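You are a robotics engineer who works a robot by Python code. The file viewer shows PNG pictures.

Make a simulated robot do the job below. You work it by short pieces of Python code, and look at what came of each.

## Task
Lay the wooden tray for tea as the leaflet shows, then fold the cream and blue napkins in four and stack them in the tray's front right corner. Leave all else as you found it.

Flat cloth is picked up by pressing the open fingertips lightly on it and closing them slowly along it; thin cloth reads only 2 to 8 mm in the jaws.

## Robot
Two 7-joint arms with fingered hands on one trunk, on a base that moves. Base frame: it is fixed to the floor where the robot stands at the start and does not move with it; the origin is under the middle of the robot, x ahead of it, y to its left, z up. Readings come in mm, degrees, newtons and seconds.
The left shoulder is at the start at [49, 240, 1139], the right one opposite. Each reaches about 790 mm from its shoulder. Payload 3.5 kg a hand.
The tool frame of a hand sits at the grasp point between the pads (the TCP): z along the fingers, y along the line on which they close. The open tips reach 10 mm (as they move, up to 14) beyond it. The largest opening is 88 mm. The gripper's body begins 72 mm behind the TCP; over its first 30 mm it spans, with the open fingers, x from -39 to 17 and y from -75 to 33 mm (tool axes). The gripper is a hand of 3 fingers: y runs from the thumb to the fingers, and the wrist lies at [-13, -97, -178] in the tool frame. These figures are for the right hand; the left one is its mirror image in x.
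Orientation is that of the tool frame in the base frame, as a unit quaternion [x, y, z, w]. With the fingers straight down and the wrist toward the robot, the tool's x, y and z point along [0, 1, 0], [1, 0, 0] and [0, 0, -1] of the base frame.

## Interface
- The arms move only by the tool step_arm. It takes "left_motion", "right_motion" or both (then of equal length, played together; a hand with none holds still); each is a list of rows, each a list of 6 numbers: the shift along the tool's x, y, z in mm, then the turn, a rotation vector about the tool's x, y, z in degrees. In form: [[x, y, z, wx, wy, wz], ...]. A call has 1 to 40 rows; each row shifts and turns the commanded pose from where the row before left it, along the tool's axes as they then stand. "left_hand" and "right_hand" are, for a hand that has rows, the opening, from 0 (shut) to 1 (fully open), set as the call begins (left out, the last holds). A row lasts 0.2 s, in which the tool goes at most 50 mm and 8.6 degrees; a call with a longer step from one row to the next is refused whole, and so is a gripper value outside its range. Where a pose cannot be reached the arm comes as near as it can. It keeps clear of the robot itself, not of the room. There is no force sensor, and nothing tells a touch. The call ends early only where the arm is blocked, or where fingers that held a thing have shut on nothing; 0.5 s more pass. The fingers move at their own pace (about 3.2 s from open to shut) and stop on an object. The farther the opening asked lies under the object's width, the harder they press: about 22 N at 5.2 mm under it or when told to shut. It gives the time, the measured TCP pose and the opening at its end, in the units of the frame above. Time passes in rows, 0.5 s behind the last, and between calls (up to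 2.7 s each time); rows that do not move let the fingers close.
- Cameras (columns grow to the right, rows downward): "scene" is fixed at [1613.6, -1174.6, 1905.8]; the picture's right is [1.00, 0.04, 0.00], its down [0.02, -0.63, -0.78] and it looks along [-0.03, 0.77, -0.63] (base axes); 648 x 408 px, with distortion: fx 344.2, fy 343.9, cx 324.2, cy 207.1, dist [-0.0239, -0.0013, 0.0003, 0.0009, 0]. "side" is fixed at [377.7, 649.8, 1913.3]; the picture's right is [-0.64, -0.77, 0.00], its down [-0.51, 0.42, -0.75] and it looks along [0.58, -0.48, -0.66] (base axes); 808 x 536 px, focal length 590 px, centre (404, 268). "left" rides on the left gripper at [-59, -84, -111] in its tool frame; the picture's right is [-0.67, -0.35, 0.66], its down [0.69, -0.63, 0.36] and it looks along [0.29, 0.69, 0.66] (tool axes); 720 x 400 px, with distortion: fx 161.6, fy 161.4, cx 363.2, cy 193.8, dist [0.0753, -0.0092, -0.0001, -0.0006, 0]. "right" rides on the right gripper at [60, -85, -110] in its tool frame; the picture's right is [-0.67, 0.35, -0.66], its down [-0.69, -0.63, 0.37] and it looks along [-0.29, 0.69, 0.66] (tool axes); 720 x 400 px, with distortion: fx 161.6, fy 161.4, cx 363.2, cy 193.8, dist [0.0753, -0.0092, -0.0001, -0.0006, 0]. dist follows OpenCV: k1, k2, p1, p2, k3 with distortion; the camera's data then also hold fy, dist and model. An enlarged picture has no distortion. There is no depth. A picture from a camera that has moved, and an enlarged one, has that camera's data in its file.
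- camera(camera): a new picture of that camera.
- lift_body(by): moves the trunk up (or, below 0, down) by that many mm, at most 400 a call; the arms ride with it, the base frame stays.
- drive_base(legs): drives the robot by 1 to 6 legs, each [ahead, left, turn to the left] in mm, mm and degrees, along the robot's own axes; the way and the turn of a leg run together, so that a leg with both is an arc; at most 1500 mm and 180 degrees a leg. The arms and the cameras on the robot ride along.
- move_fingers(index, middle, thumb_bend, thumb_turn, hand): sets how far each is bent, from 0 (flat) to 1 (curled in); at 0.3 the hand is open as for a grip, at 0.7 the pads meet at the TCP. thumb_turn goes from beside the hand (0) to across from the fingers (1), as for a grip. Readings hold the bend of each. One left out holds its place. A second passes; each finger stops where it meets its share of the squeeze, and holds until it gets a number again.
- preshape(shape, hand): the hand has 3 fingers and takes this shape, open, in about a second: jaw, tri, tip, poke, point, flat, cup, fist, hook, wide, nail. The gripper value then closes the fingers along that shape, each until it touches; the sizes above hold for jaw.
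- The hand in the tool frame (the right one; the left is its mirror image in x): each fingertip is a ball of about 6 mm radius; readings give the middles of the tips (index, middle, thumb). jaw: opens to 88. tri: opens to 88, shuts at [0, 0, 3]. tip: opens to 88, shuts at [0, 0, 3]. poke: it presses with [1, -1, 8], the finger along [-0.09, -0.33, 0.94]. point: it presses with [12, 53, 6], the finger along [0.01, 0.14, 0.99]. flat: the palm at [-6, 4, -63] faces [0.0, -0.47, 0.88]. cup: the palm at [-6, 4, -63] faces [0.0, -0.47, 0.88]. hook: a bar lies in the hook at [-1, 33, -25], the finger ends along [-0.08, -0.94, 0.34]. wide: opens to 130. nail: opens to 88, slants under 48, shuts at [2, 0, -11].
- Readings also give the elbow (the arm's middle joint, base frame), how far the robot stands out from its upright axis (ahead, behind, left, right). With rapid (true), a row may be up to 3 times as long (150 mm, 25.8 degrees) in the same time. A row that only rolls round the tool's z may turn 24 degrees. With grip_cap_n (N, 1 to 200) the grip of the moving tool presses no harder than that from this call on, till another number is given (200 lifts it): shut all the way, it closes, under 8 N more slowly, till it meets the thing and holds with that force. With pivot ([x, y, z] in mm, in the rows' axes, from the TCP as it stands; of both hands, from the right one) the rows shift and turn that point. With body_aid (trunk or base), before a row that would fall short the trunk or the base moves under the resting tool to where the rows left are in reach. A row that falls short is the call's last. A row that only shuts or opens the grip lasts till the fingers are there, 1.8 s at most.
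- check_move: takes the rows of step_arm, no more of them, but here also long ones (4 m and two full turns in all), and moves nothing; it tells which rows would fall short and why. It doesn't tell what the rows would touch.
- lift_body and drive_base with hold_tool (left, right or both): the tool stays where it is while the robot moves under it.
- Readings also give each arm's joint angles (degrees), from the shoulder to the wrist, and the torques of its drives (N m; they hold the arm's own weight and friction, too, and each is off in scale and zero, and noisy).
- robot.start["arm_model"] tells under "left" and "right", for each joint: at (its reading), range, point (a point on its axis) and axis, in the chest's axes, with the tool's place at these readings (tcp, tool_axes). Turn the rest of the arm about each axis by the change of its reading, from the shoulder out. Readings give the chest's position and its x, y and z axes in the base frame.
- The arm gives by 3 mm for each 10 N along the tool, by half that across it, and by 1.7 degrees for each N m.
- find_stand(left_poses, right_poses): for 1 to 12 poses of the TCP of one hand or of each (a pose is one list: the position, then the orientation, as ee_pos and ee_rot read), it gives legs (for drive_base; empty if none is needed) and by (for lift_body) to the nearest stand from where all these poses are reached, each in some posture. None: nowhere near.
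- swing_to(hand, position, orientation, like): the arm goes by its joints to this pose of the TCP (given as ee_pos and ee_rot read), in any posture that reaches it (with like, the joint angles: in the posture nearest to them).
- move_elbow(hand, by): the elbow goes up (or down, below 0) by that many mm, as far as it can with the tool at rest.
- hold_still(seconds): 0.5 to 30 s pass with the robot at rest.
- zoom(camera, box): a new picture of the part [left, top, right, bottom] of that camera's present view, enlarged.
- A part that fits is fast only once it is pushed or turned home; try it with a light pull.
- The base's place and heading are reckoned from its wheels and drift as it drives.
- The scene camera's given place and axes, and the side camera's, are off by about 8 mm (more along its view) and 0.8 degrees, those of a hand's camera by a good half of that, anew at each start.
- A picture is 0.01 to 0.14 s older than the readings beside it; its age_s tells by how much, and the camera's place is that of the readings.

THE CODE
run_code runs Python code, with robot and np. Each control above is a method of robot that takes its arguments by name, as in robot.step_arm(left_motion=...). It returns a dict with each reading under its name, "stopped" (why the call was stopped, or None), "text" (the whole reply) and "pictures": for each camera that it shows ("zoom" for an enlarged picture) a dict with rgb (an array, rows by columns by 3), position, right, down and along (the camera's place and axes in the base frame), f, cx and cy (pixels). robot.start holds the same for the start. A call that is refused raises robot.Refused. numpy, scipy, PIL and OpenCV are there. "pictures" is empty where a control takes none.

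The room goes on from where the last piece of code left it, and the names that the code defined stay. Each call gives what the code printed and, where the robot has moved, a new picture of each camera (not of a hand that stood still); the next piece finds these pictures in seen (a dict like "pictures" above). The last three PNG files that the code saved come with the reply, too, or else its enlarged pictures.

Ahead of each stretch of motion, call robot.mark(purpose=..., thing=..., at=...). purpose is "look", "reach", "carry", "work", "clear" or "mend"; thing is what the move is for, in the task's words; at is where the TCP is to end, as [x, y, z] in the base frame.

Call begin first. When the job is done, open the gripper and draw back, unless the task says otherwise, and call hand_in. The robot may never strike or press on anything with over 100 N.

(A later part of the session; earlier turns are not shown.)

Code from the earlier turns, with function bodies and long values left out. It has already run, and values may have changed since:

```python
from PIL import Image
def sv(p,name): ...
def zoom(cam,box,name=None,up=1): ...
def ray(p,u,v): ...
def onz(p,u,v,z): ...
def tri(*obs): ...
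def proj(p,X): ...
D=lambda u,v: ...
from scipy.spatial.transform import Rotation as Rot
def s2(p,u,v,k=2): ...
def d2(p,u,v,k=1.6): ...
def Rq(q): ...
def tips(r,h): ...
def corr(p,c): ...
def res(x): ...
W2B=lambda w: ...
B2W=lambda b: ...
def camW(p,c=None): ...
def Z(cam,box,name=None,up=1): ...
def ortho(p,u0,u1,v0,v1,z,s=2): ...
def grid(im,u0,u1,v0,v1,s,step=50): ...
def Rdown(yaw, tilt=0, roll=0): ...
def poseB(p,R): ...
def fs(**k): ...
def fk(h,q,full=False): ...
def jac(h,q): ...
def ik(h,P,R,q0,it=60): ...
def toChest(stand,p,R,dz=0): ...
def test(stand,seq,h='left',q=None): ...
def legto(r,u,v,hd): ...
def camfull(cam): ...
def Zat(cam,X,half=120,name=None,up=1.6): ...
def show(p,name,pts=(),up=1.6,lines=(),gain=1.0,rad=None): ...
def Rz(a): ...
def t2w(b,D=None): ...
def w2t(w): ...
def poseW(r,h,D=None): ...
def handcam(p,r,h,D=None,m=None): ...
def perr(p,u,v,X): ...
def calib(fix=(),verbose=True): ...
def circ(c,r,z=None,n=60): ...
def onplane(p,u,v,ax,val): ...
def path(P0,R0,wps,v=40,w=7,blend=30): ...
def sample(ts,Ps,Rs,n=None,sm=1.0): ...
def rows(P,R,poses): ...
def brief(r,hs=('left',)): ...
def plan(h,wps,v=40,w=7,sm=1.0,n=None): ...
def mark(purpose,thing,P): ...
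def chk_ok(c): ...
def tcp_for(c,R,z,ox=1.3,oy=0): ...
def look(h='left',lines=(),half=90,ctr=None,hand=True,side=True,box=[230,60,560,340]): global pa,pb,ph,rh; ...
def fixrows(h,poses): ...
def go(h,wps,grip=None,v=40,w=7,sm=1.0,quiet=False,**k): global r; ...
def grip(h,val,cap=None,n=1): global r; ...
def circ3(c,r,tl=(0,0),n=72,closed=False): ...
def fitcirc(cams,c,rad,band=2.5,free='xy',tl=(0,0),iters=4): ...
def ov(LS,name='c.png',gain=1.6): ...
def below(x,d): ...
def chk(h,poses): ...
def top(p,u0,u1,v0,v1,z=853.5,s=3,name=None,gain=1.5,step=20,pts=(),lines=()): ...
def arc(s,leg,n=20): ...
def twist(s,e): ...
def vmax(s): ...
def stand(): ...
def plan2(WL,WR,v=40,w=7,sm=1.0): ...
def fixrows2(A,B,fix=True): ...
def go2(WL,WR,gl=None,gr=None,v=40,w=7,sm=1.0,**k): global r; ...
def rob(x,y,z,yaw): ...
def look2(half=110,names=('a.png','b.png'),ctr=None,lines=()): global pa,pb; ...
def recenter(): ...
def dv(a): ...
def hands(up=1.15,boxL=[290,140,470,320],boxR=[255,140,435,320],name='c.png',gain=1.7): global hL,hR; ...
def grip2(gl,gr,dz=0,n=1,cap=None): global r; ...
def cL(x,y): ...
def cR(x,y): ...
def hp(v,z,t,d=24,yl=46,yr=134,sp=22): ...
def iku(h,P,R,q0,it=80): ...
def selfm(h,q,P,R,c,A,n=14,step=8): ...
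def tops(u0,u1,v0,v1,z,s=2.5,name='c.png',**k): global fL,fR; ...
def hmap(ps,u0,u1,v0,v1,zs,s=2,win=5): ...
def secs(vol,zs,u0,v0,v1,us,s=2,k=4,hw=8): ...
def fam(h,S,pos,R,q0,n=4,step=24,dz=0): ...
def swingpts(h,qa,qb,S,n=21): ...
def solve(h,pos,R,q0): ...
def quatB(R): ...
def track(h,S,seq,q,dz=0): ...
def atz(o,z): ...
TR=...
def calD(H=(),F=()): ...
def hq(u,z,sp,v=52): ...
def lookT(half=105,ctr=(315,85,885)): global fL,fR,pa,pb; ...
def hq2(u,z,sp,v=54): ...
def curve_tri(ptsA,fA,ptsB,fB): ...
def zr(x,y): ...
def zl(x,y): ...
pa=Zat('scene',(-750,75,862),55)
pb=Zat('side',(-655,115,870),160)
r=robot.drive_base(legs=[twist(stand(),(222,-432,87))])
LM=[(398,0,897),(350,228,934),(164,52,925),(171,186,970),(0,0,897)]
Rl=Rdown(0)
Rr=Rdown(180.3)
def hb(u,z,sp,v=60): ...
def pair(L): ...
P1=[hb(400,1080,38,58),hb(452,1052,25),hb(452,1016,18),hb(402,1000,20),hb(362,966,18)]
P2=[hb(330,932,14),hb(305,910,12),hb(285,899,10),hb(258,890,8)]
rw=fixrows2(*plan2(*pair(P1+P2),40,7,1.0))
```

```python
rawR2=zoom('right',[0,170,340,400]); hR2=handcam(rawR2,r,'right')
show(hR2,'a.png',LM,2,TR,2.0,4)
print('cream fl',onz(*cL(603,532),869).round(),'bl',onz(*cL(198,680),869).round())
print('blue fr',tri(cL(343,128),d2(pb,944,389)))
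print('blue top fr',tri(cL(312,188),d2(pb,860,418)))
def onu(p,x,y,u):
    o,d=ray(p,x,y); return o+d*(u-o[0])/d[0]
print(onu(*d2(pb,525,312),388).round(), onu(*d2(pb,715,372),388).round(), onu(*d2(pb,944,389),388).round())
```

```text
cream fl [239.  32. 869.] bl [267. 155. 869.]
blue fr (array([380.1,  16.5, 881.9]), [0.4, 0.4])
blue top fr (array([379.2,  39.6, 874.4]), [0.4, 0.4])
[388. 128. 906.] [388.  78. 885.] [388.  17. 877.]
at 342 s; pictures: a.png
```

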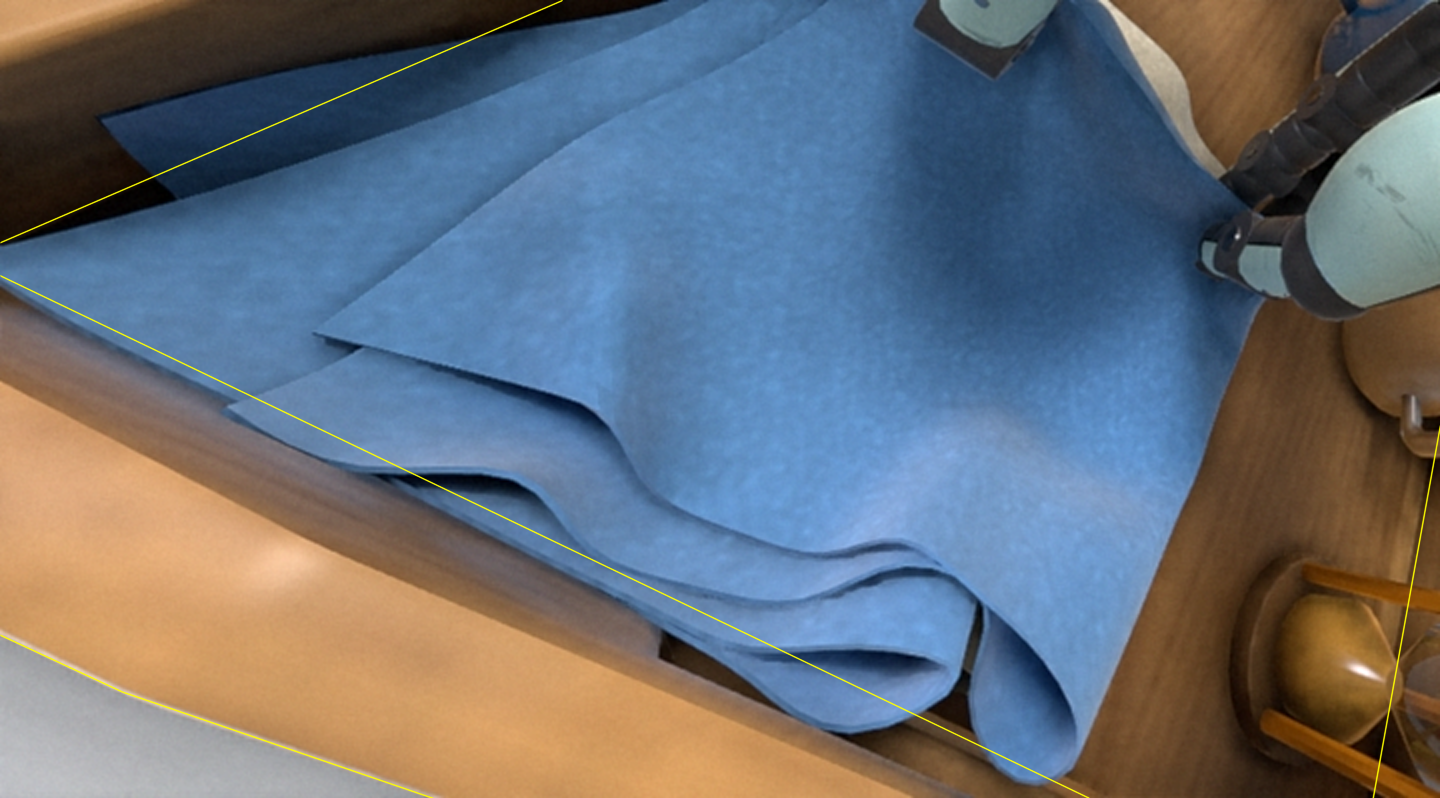

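```python
print(tri(s2(pa,497,42),d2(pb,490,330)), tri(s2(pa,497,42),d2(pb,418,339)))
# teapot outline
for nm,(x,y) in dict(lidR=(385,610),lidTop=(245,538),lidBot=(245,690),lidL=(103,615)).items(): print(nm,onz(*d2(pb,x,y),952).round())
print(r['right_fingertips'], r['left_fingertips'])
```

```text
(array([261.1, 127.3, 973.7]), [0.6, 0.6]) (array([258.6, 140.4, 968.6]), [6.9, 6.9])
lidR [169. 152. 952.]
lidTop [204. 188. 952.]
lidBot [136. 184. 952.]
lidL [172. 220. 952.]
[[5.6, 1.0, 2.6], [-10.6, 2.8, 3.9], [0.3, -12.0, 2.6]] [[-4.8, 2.8, 2.9], [9.4, 2.1, 3.8], [1.2, -9.7, 3.4]]
at 342 s; pictures: none, as the robot has not moved
```

```python
mark('carry','blue napkin',(255,57,896))
go2([((270,57,903),Rl,8),((255,57,896),Rdown(1.5),7)],[((268,137.3,903),Rr,8),((251,137.2,897),Rdown(181.8),7)])
look2(115,ctr=(315,95,895))
rawR2=zoom('right',[0,130,370,400]); hR2=handcam(rawR2,r,'right')
rawL2=zoom('left',[290,120,510,340]); hL=handcam(rawL2,r,'left')
a=show(hL,None,up=2,gain=1.8)[:,300:1140]; b=show(hR2,None,(),2,TR,2.0)[:,100:1300]
Image.fromarray(np.hstack([a,b])).save('c.png')
```

```text
t 343.7 stopped None
 left P [255.1  57.  896.1] yaw 1.7 z [-0.0, -0.0, -1.0] grip 0.0 q [69, 28, -76, 74, 109, -52, -24] elb [ -73.  -90. 1151.] tq [12.5, 2.9, 4.8, 1.2, 0.2, 0.1, 0.0]
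 right P [250.7 137.6 897.2] yaw -178.4 z [-0.0, -0.0, -1.0] grip 0.0 q [66, 12, -42, 34, 110, -84, -51] elb [ 444. -115. 1131.] tq [14.0, 2.6, 2.7, 3.9, 0.4, 0.2, 0.0]
at 344 s; pictures: scene, right, left, side, a.png, b.png
```

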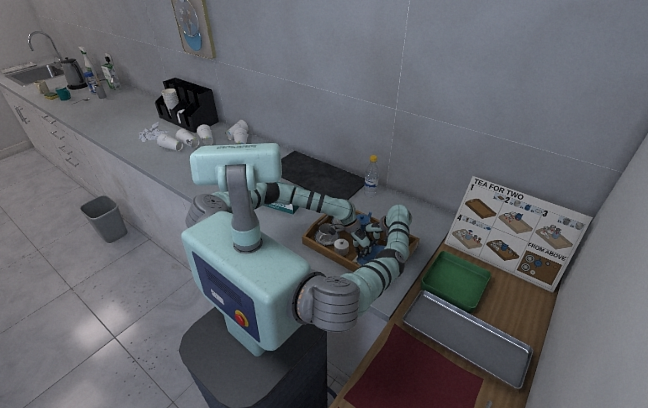

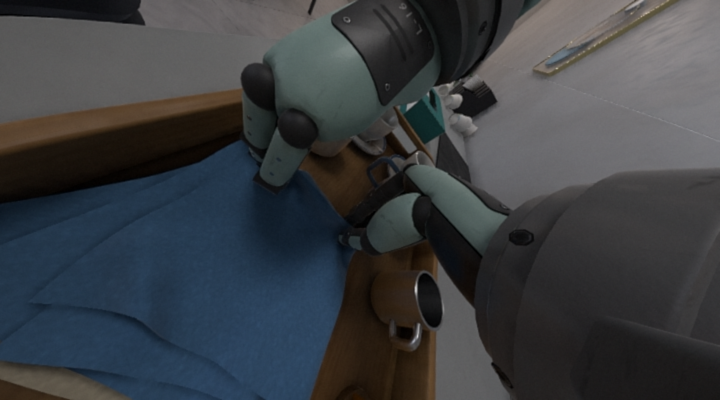

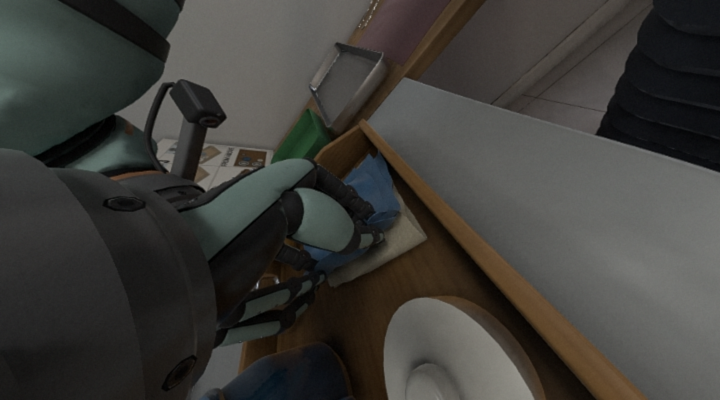

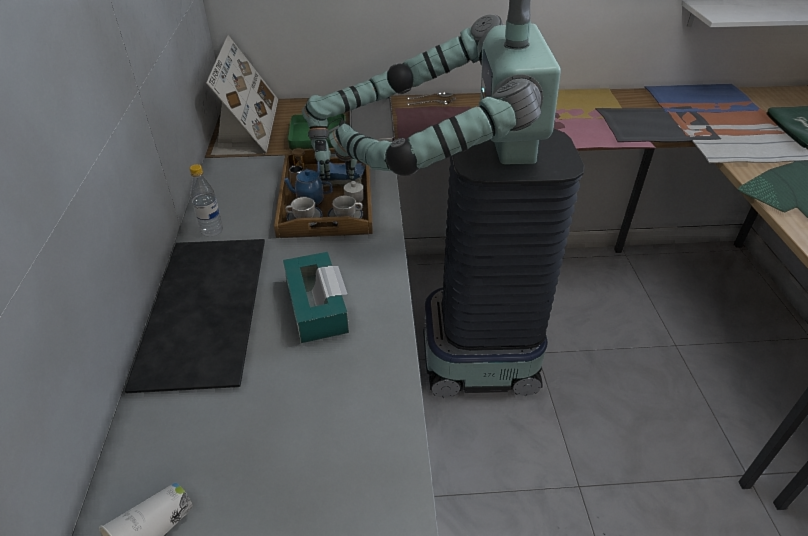

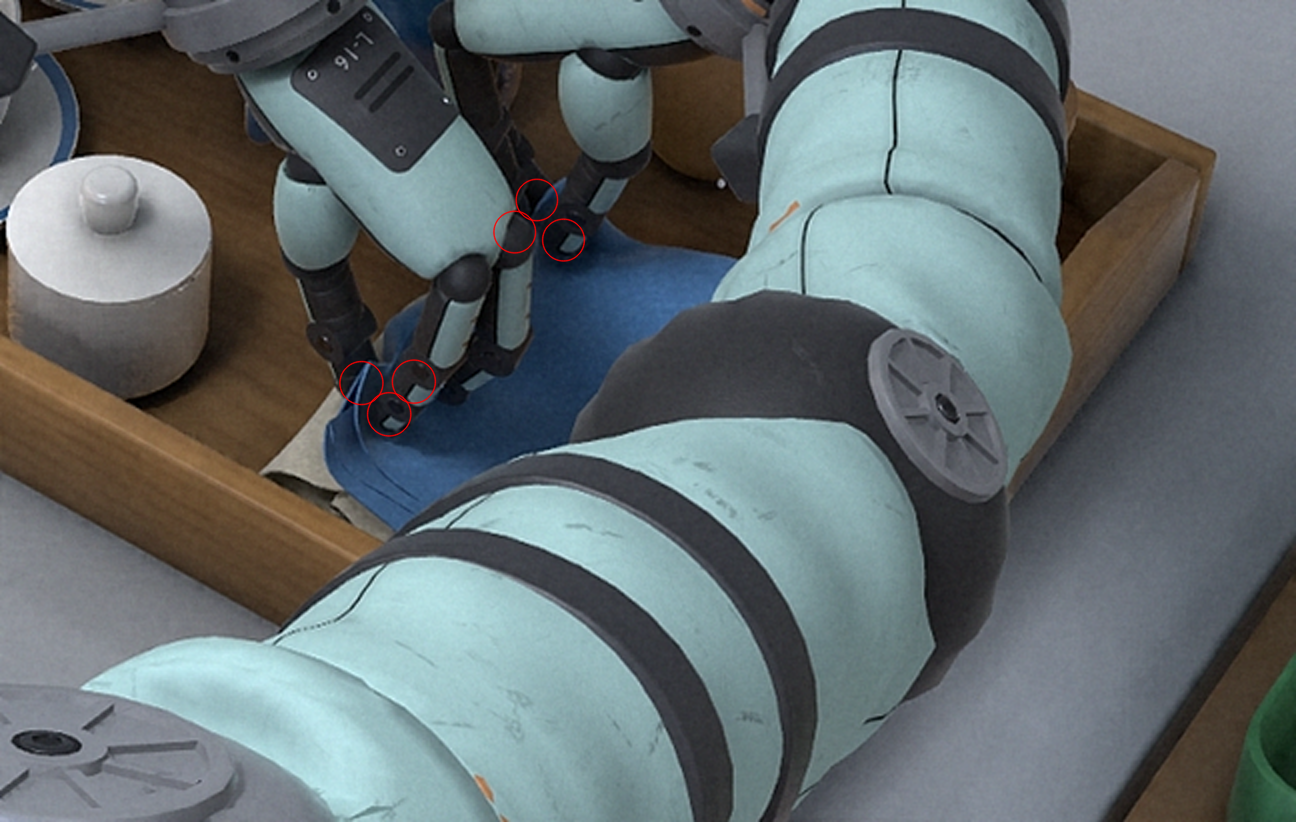

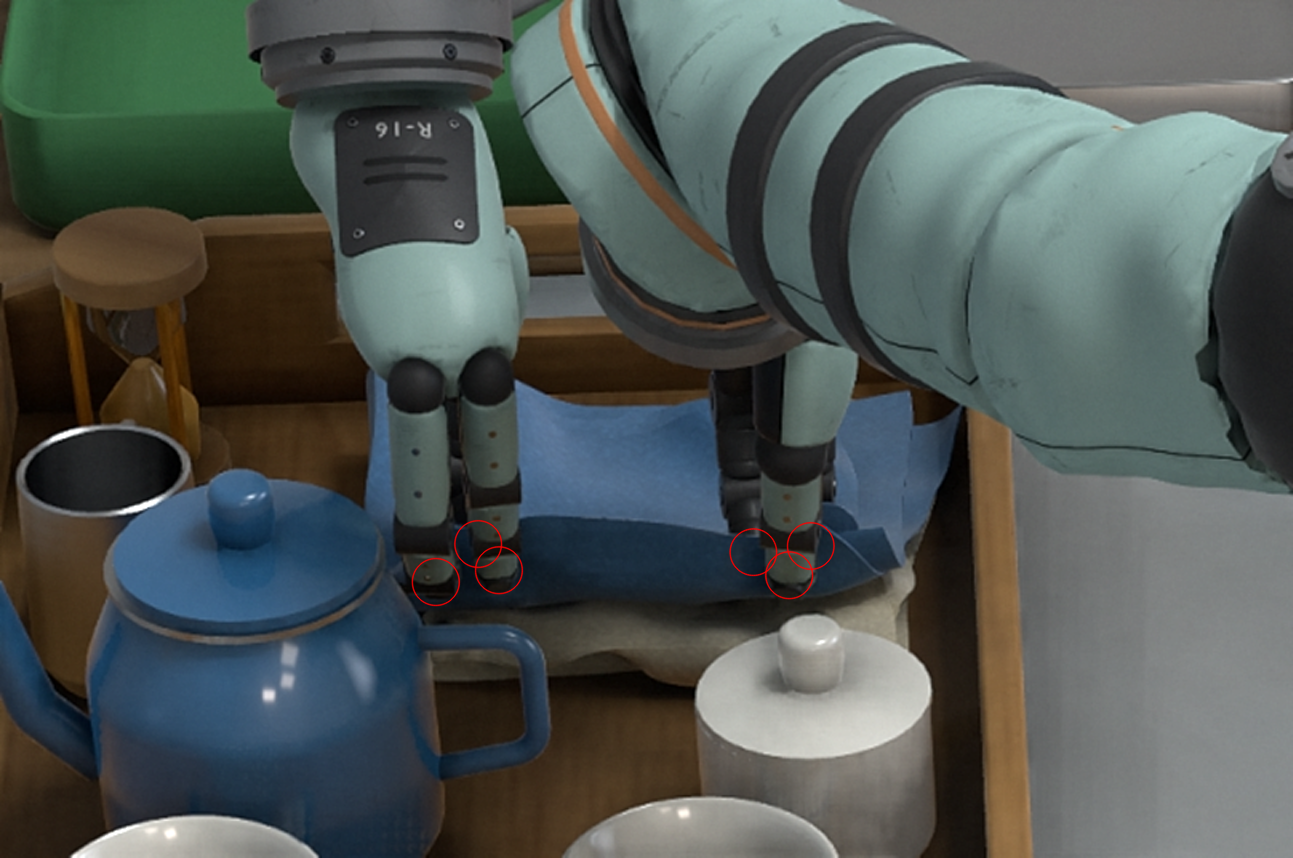

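```python
show(hL,'a.png',up=2,gain=1.8); show(hR2,'b.png',(),2,TR,2.0)
print('blue fr',onz(*d2(pb,910,392),875).round(),onz(*d2(pb,962,408),875).round())
```

```text
blue fr [362.  26. 875.] [353.  12. 875.]
at 344 s; pictures: a.png, b.png
```

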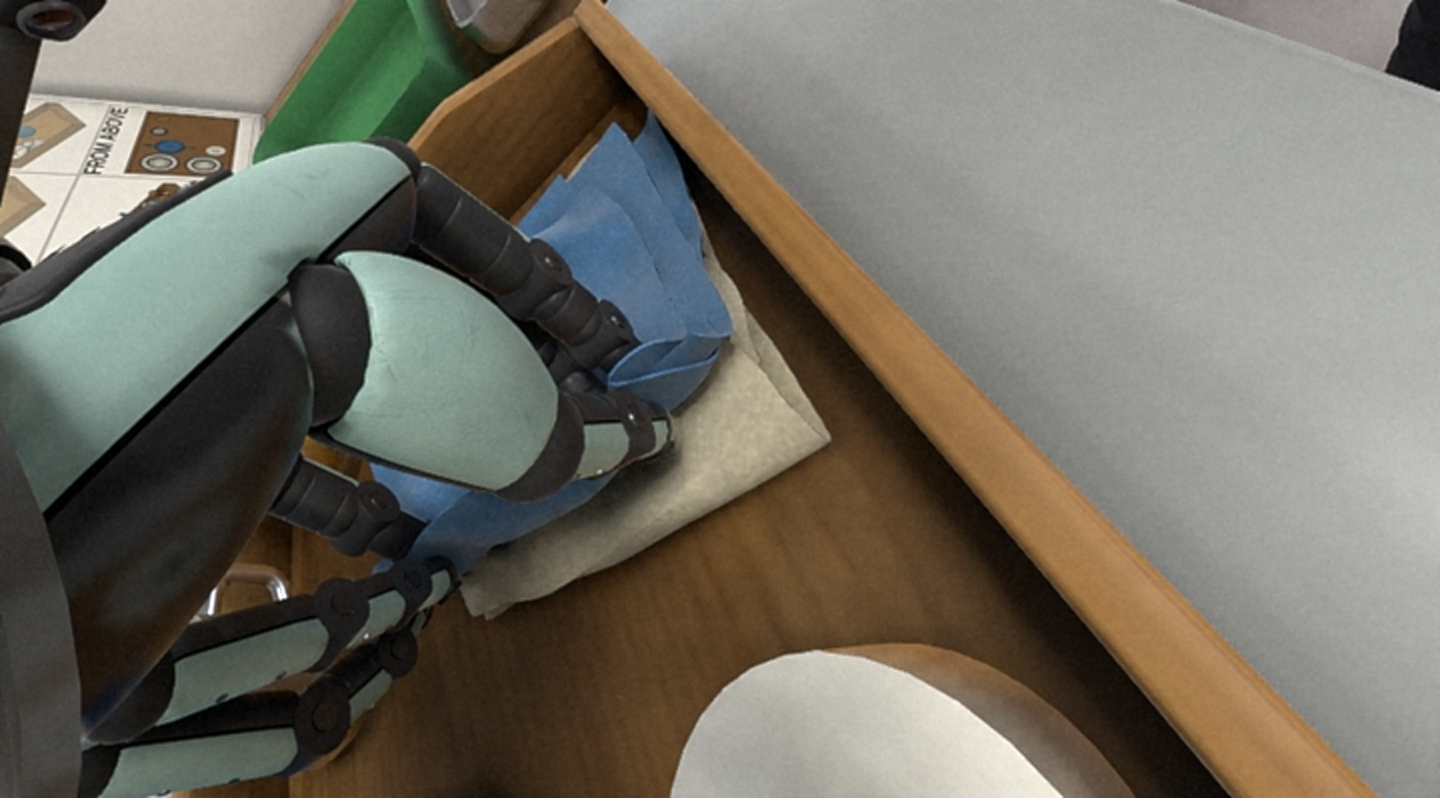

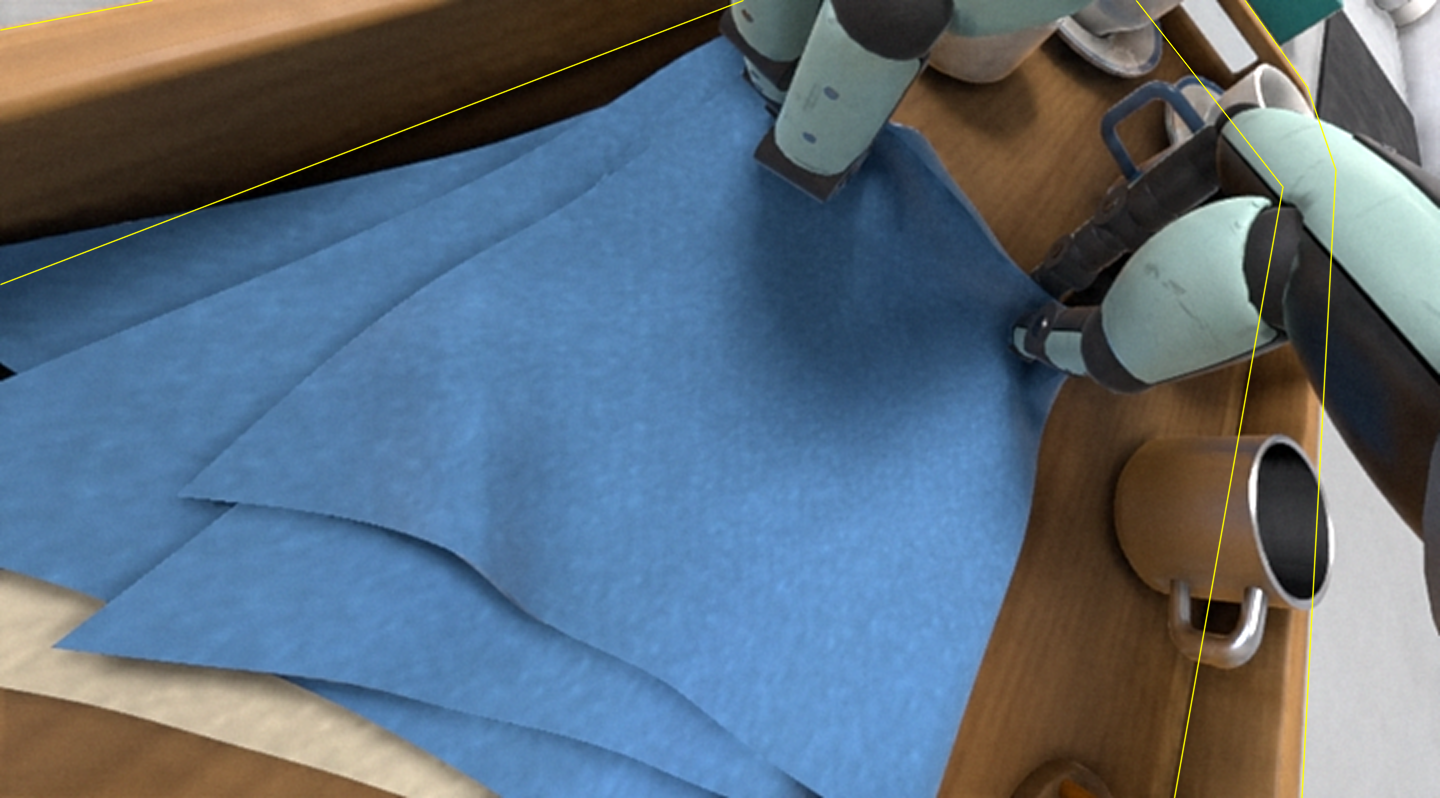

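```python
print('cream fl',onz(*s2(hL,830,438),869).round(),'bl',onz(*s2(hL,472,614),869).round())
print('blue L1',tri(s2(hL,648,108),d2(pb,962,408)),'L2',tri(s2(hL,614,122),d2(pb,910,392)))
print('L4',onz(*s2(hR2,180,495),877).round(),'L3',onz(*s2(hR2,54,646),875).round(), tri(s2(hR2,54,646),s2(hL,558,176)))
print('cream edge',onz(*s2(hR2,0,688),866).round(),onz(*s2(hR2,400,795),866).round())
p1=handcam(zoom('right',[0,280,330,400]),r,'right'); show(p1,'a.png',(),2,TR,2.0)
pb=Zat('side',(360,110,885),70); show(pb,'b.png',(),1.6,TR,2.0)
full=handcam(seen['right'],r,'right'); show(full,'c.png',(),2,(),2.0)
```

```text
cream fl [228.  29. 869.] bl [248. 150. 869.]
blue L1 (array([346.8,  12.3, 878.9]), [0.4, 0.4]) L2 (array([361.9,  25.7, 874.8]), [0.3, 0.3])
L4 [355.  50. 877.] L3 [369.  56. 875.] (array([369.4,  55.9, 871.3]), [0.6, 0.6])
cream edge [375.  55. 866.] [372.  98. 866.]
at 344 s; pictures: a.png, b.png, c.png
```

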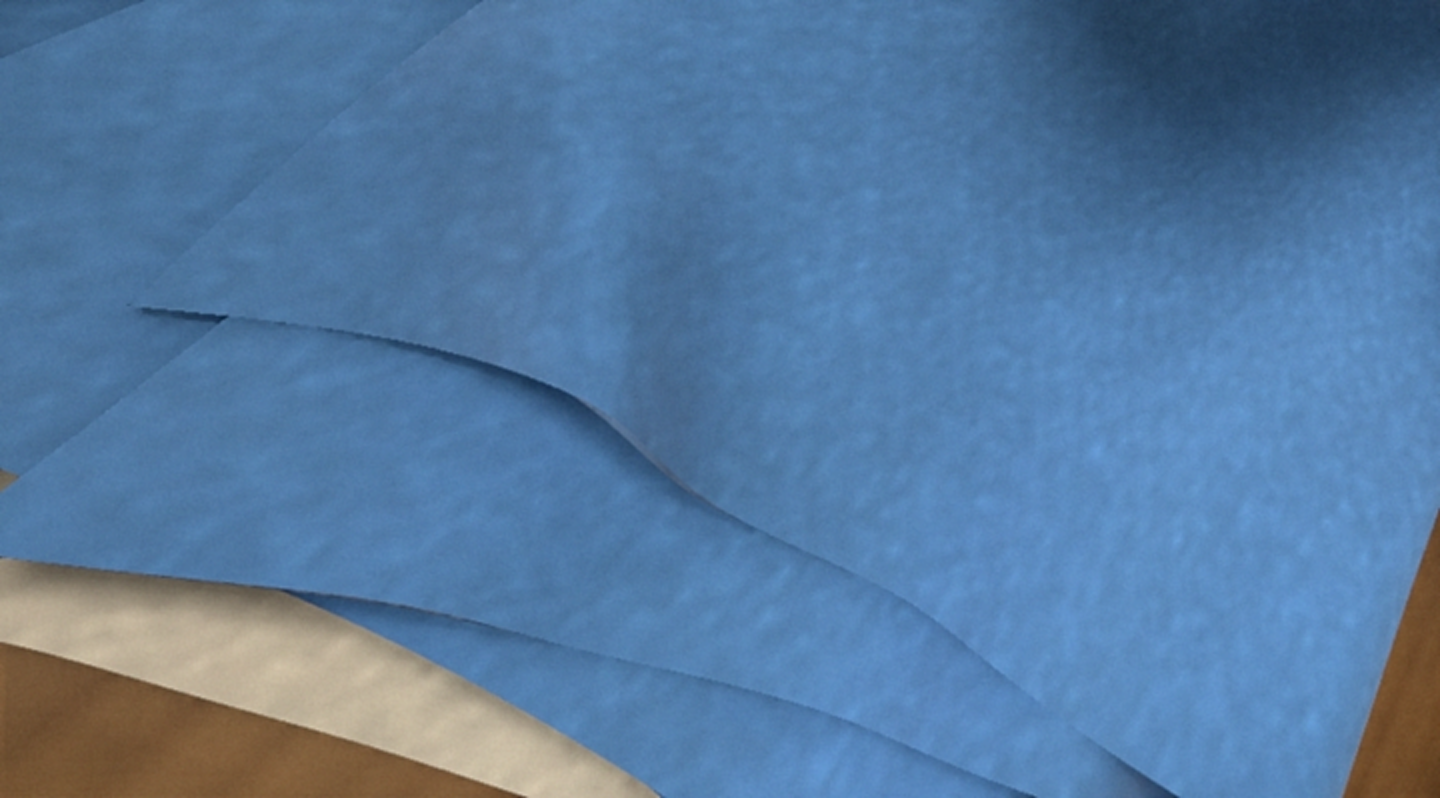

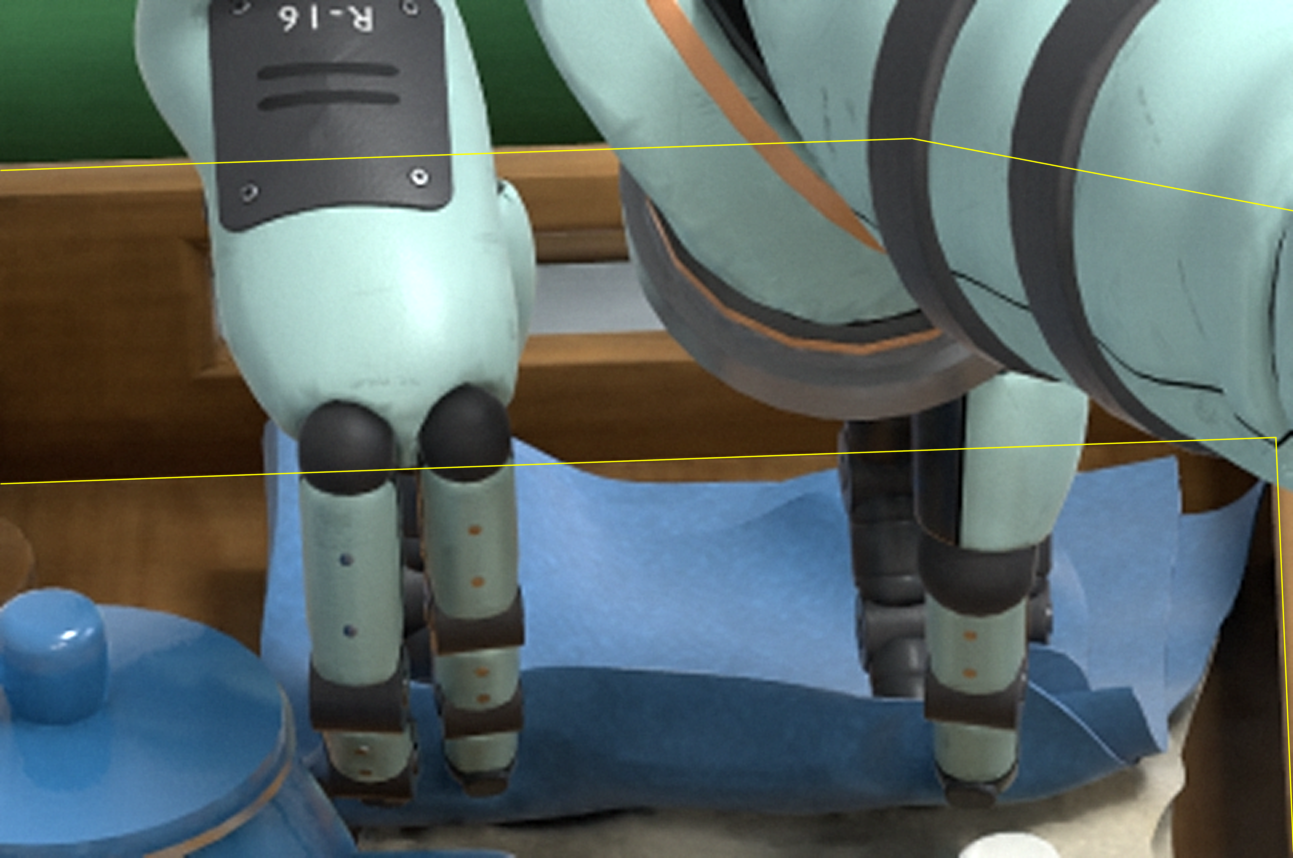

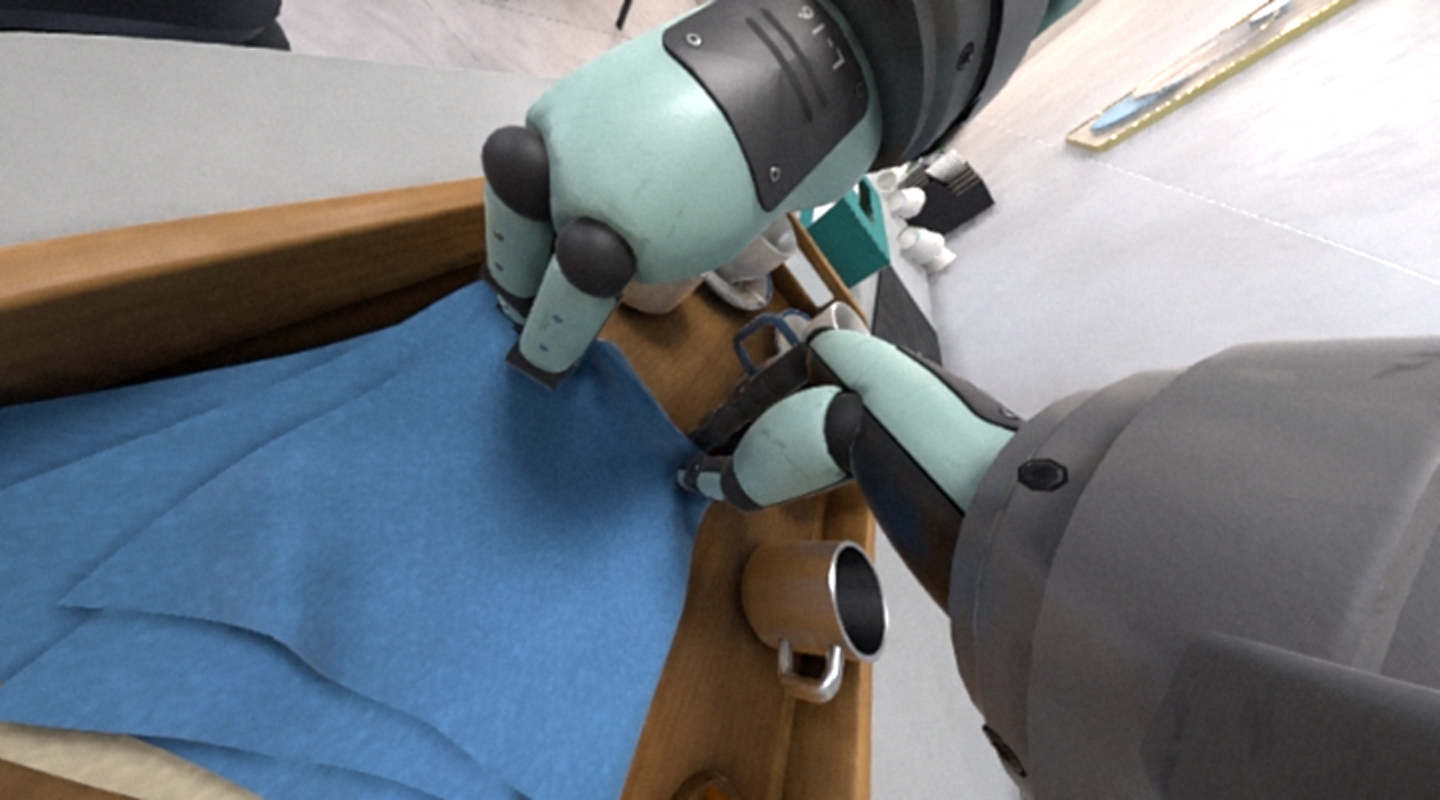

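```python
def tp(u,vR,zR,phi,sp,sep=80.3):
    Q=Rot.from_euler('x',phi,degrees=True).as_matrix(); P=np.array([u,vR,zR],float)
    return (tuple(P+Q@np.array([0,-sep,0])),Q@Rdown(0),sp),(tuple(P),Q@Rdown(180.3),sp)
P3=[tp(275,137.3,920,0,16),tp(300,137.3,948,0,20),tp(328,137,985,0,22),tp(342,135,1030,0,22),tp(345,128,1062,10,22),tp(345,121,1084,20,20),tp(345,115,1100,30,18),tp(345,110,1110,40,14)]
rw=fixrows2(*plan2(*pair(P3),40,6,1.0)); print(len(rw['left']))
print(robot.check_move(left_motion=rw['left'][:40],right_motion=rw['right'][:40])['text'])
print(robot.start['arm_model']['right']['range'])
```

```text
17
every row is in reach
left fingertips at the last pose, as now bent (base frame): [[1772.0, -278.0, 1051.0], [1778.0, -268.0, 1061.0], [1764.0, -267.0, 1055.0]]
right fingertips at the last pose, as now bent (base frame): [[1803.0, -225.0, 1103.0], [1809.0, -215.0, 1112.0], [1816.0, -229.0, 1106.0]]
[[-66.0, 170.0], [-23.0, 147.0], [-147.0, 147.0], [2.0, 144.0], [-164.0, 164.0], [-164.0, 164.0], [-172.0, 172.0]]
at 344 s; pictures: scene, side
```

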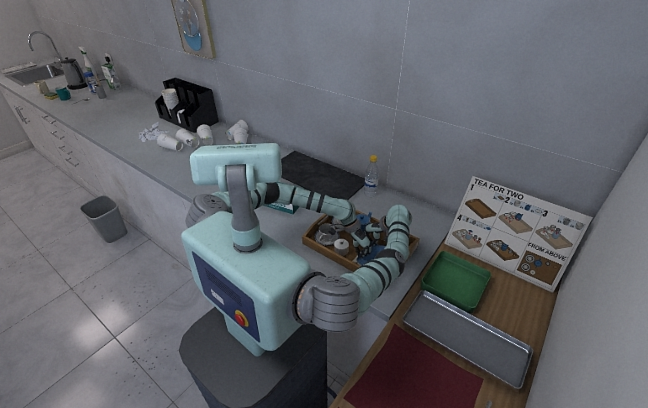

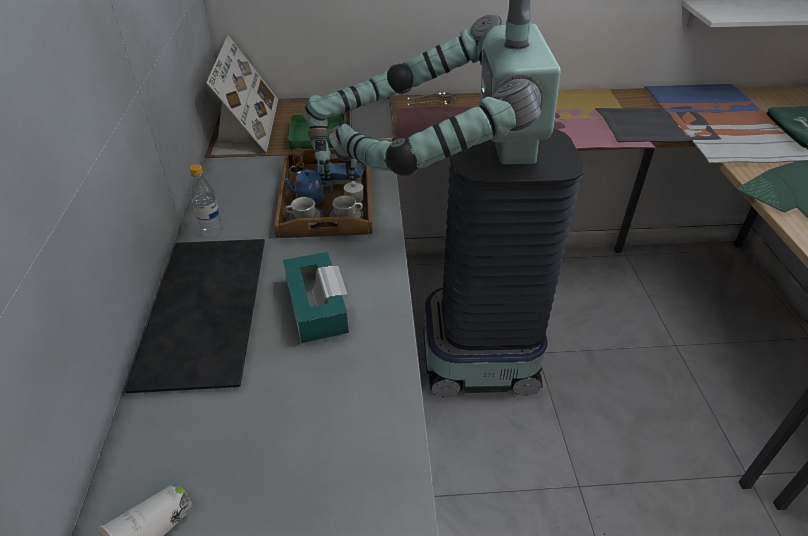

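```python
def tq(u,vL,zL,phi,sp,sep=80.3):
    Q=Rot.from_euler('x',phi,degrees=True).as_matrix(); P=np.array([u,vL,zL],float)
    return (tuple(P),Q@Rdown(0),sp),(tuple(P+Q@np.array([0,sep,0])),Q@Rdown(180.3),sp)
P3=[tq(275,57,920,0,16),tq(300,57,948,0,20),tq(326,57,985,0,22),tq(338,55,1028,0,22),tq(338,45,1058,-10,22),tq(335,32,1078,-20,20),tq(332,18,1092,-30,18),tq(330,5,1100,-39,14)]
rw=fixrows2(*plan2(*pair(P3),40,6,1.0)); print(len(rw['left']))
print(robot.check_move(left_motion=rw['left'][:40],right_motion=rw['right'][:40])['text'])
```

```text
17
every row is in reach
left fingertips at the last pose, as now bent (base frame): [[1733.0, -308.0, 1099.0], [1739.0, -298.0, 1090.0], [1725.0, -297.0, 1095.0]]
right fingertips at the last pose, as now bent (base frame): [[1764.0, -255.0, 1049.0], [1770.0, -245.0, 1038.0], [1777.0, -259.0, 1045.0]]
at 344 s; pictures: scene, side
```

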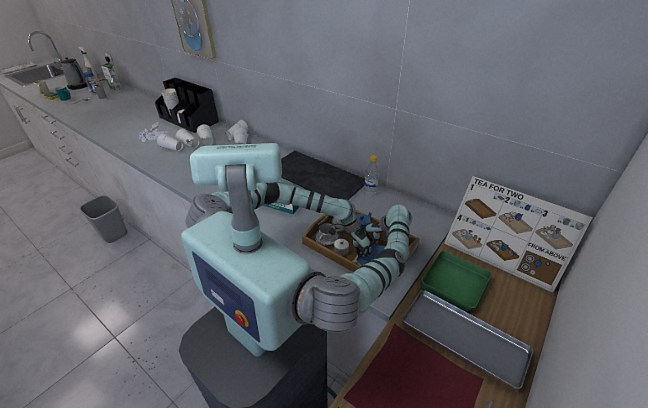

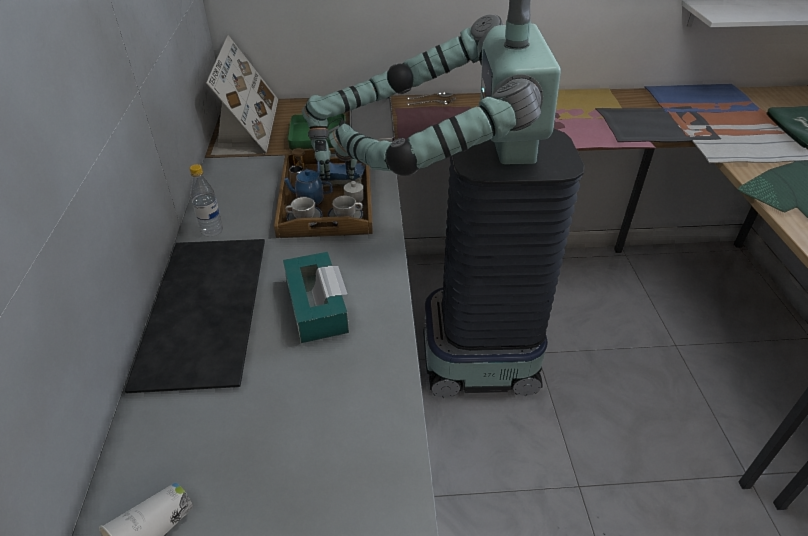

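```python
mark('mend','blue napkin',(330,5,1100))
go2(*pair(P3),w=6)
look2(125,ctr=(330,10,1020))
hands(boxL=[290,140,500,350],boxR=[195,115,425,345])
```

```text
t 347.7 stopped None
 left P [ 330.     5.7 1100.2] yaw 0.0 z [-0.0, -0.63, -0.78] grip 0.0 q [83, 13, -57, 51, 153, -101, 7] elb [  24.  -75. 1215.] tq [13.8, 2.8, 4.0, 1.5, 0.4, 0.0, 0.0]
 right P [ 330.    68.6 1049.7] yaw -179.3 z [0.0, -0.63, -0.78] grip 0.0 q [76, 22, -42, 30, 162, -142, 3] elb [ 478.  -95. 1195.] tq [14.3, 3.1, 2.8, 2.6, 0.6, 0.3, -0.0]
at 348 s; pictures: scene, right, left, side, a.png, b.png, c.png
```

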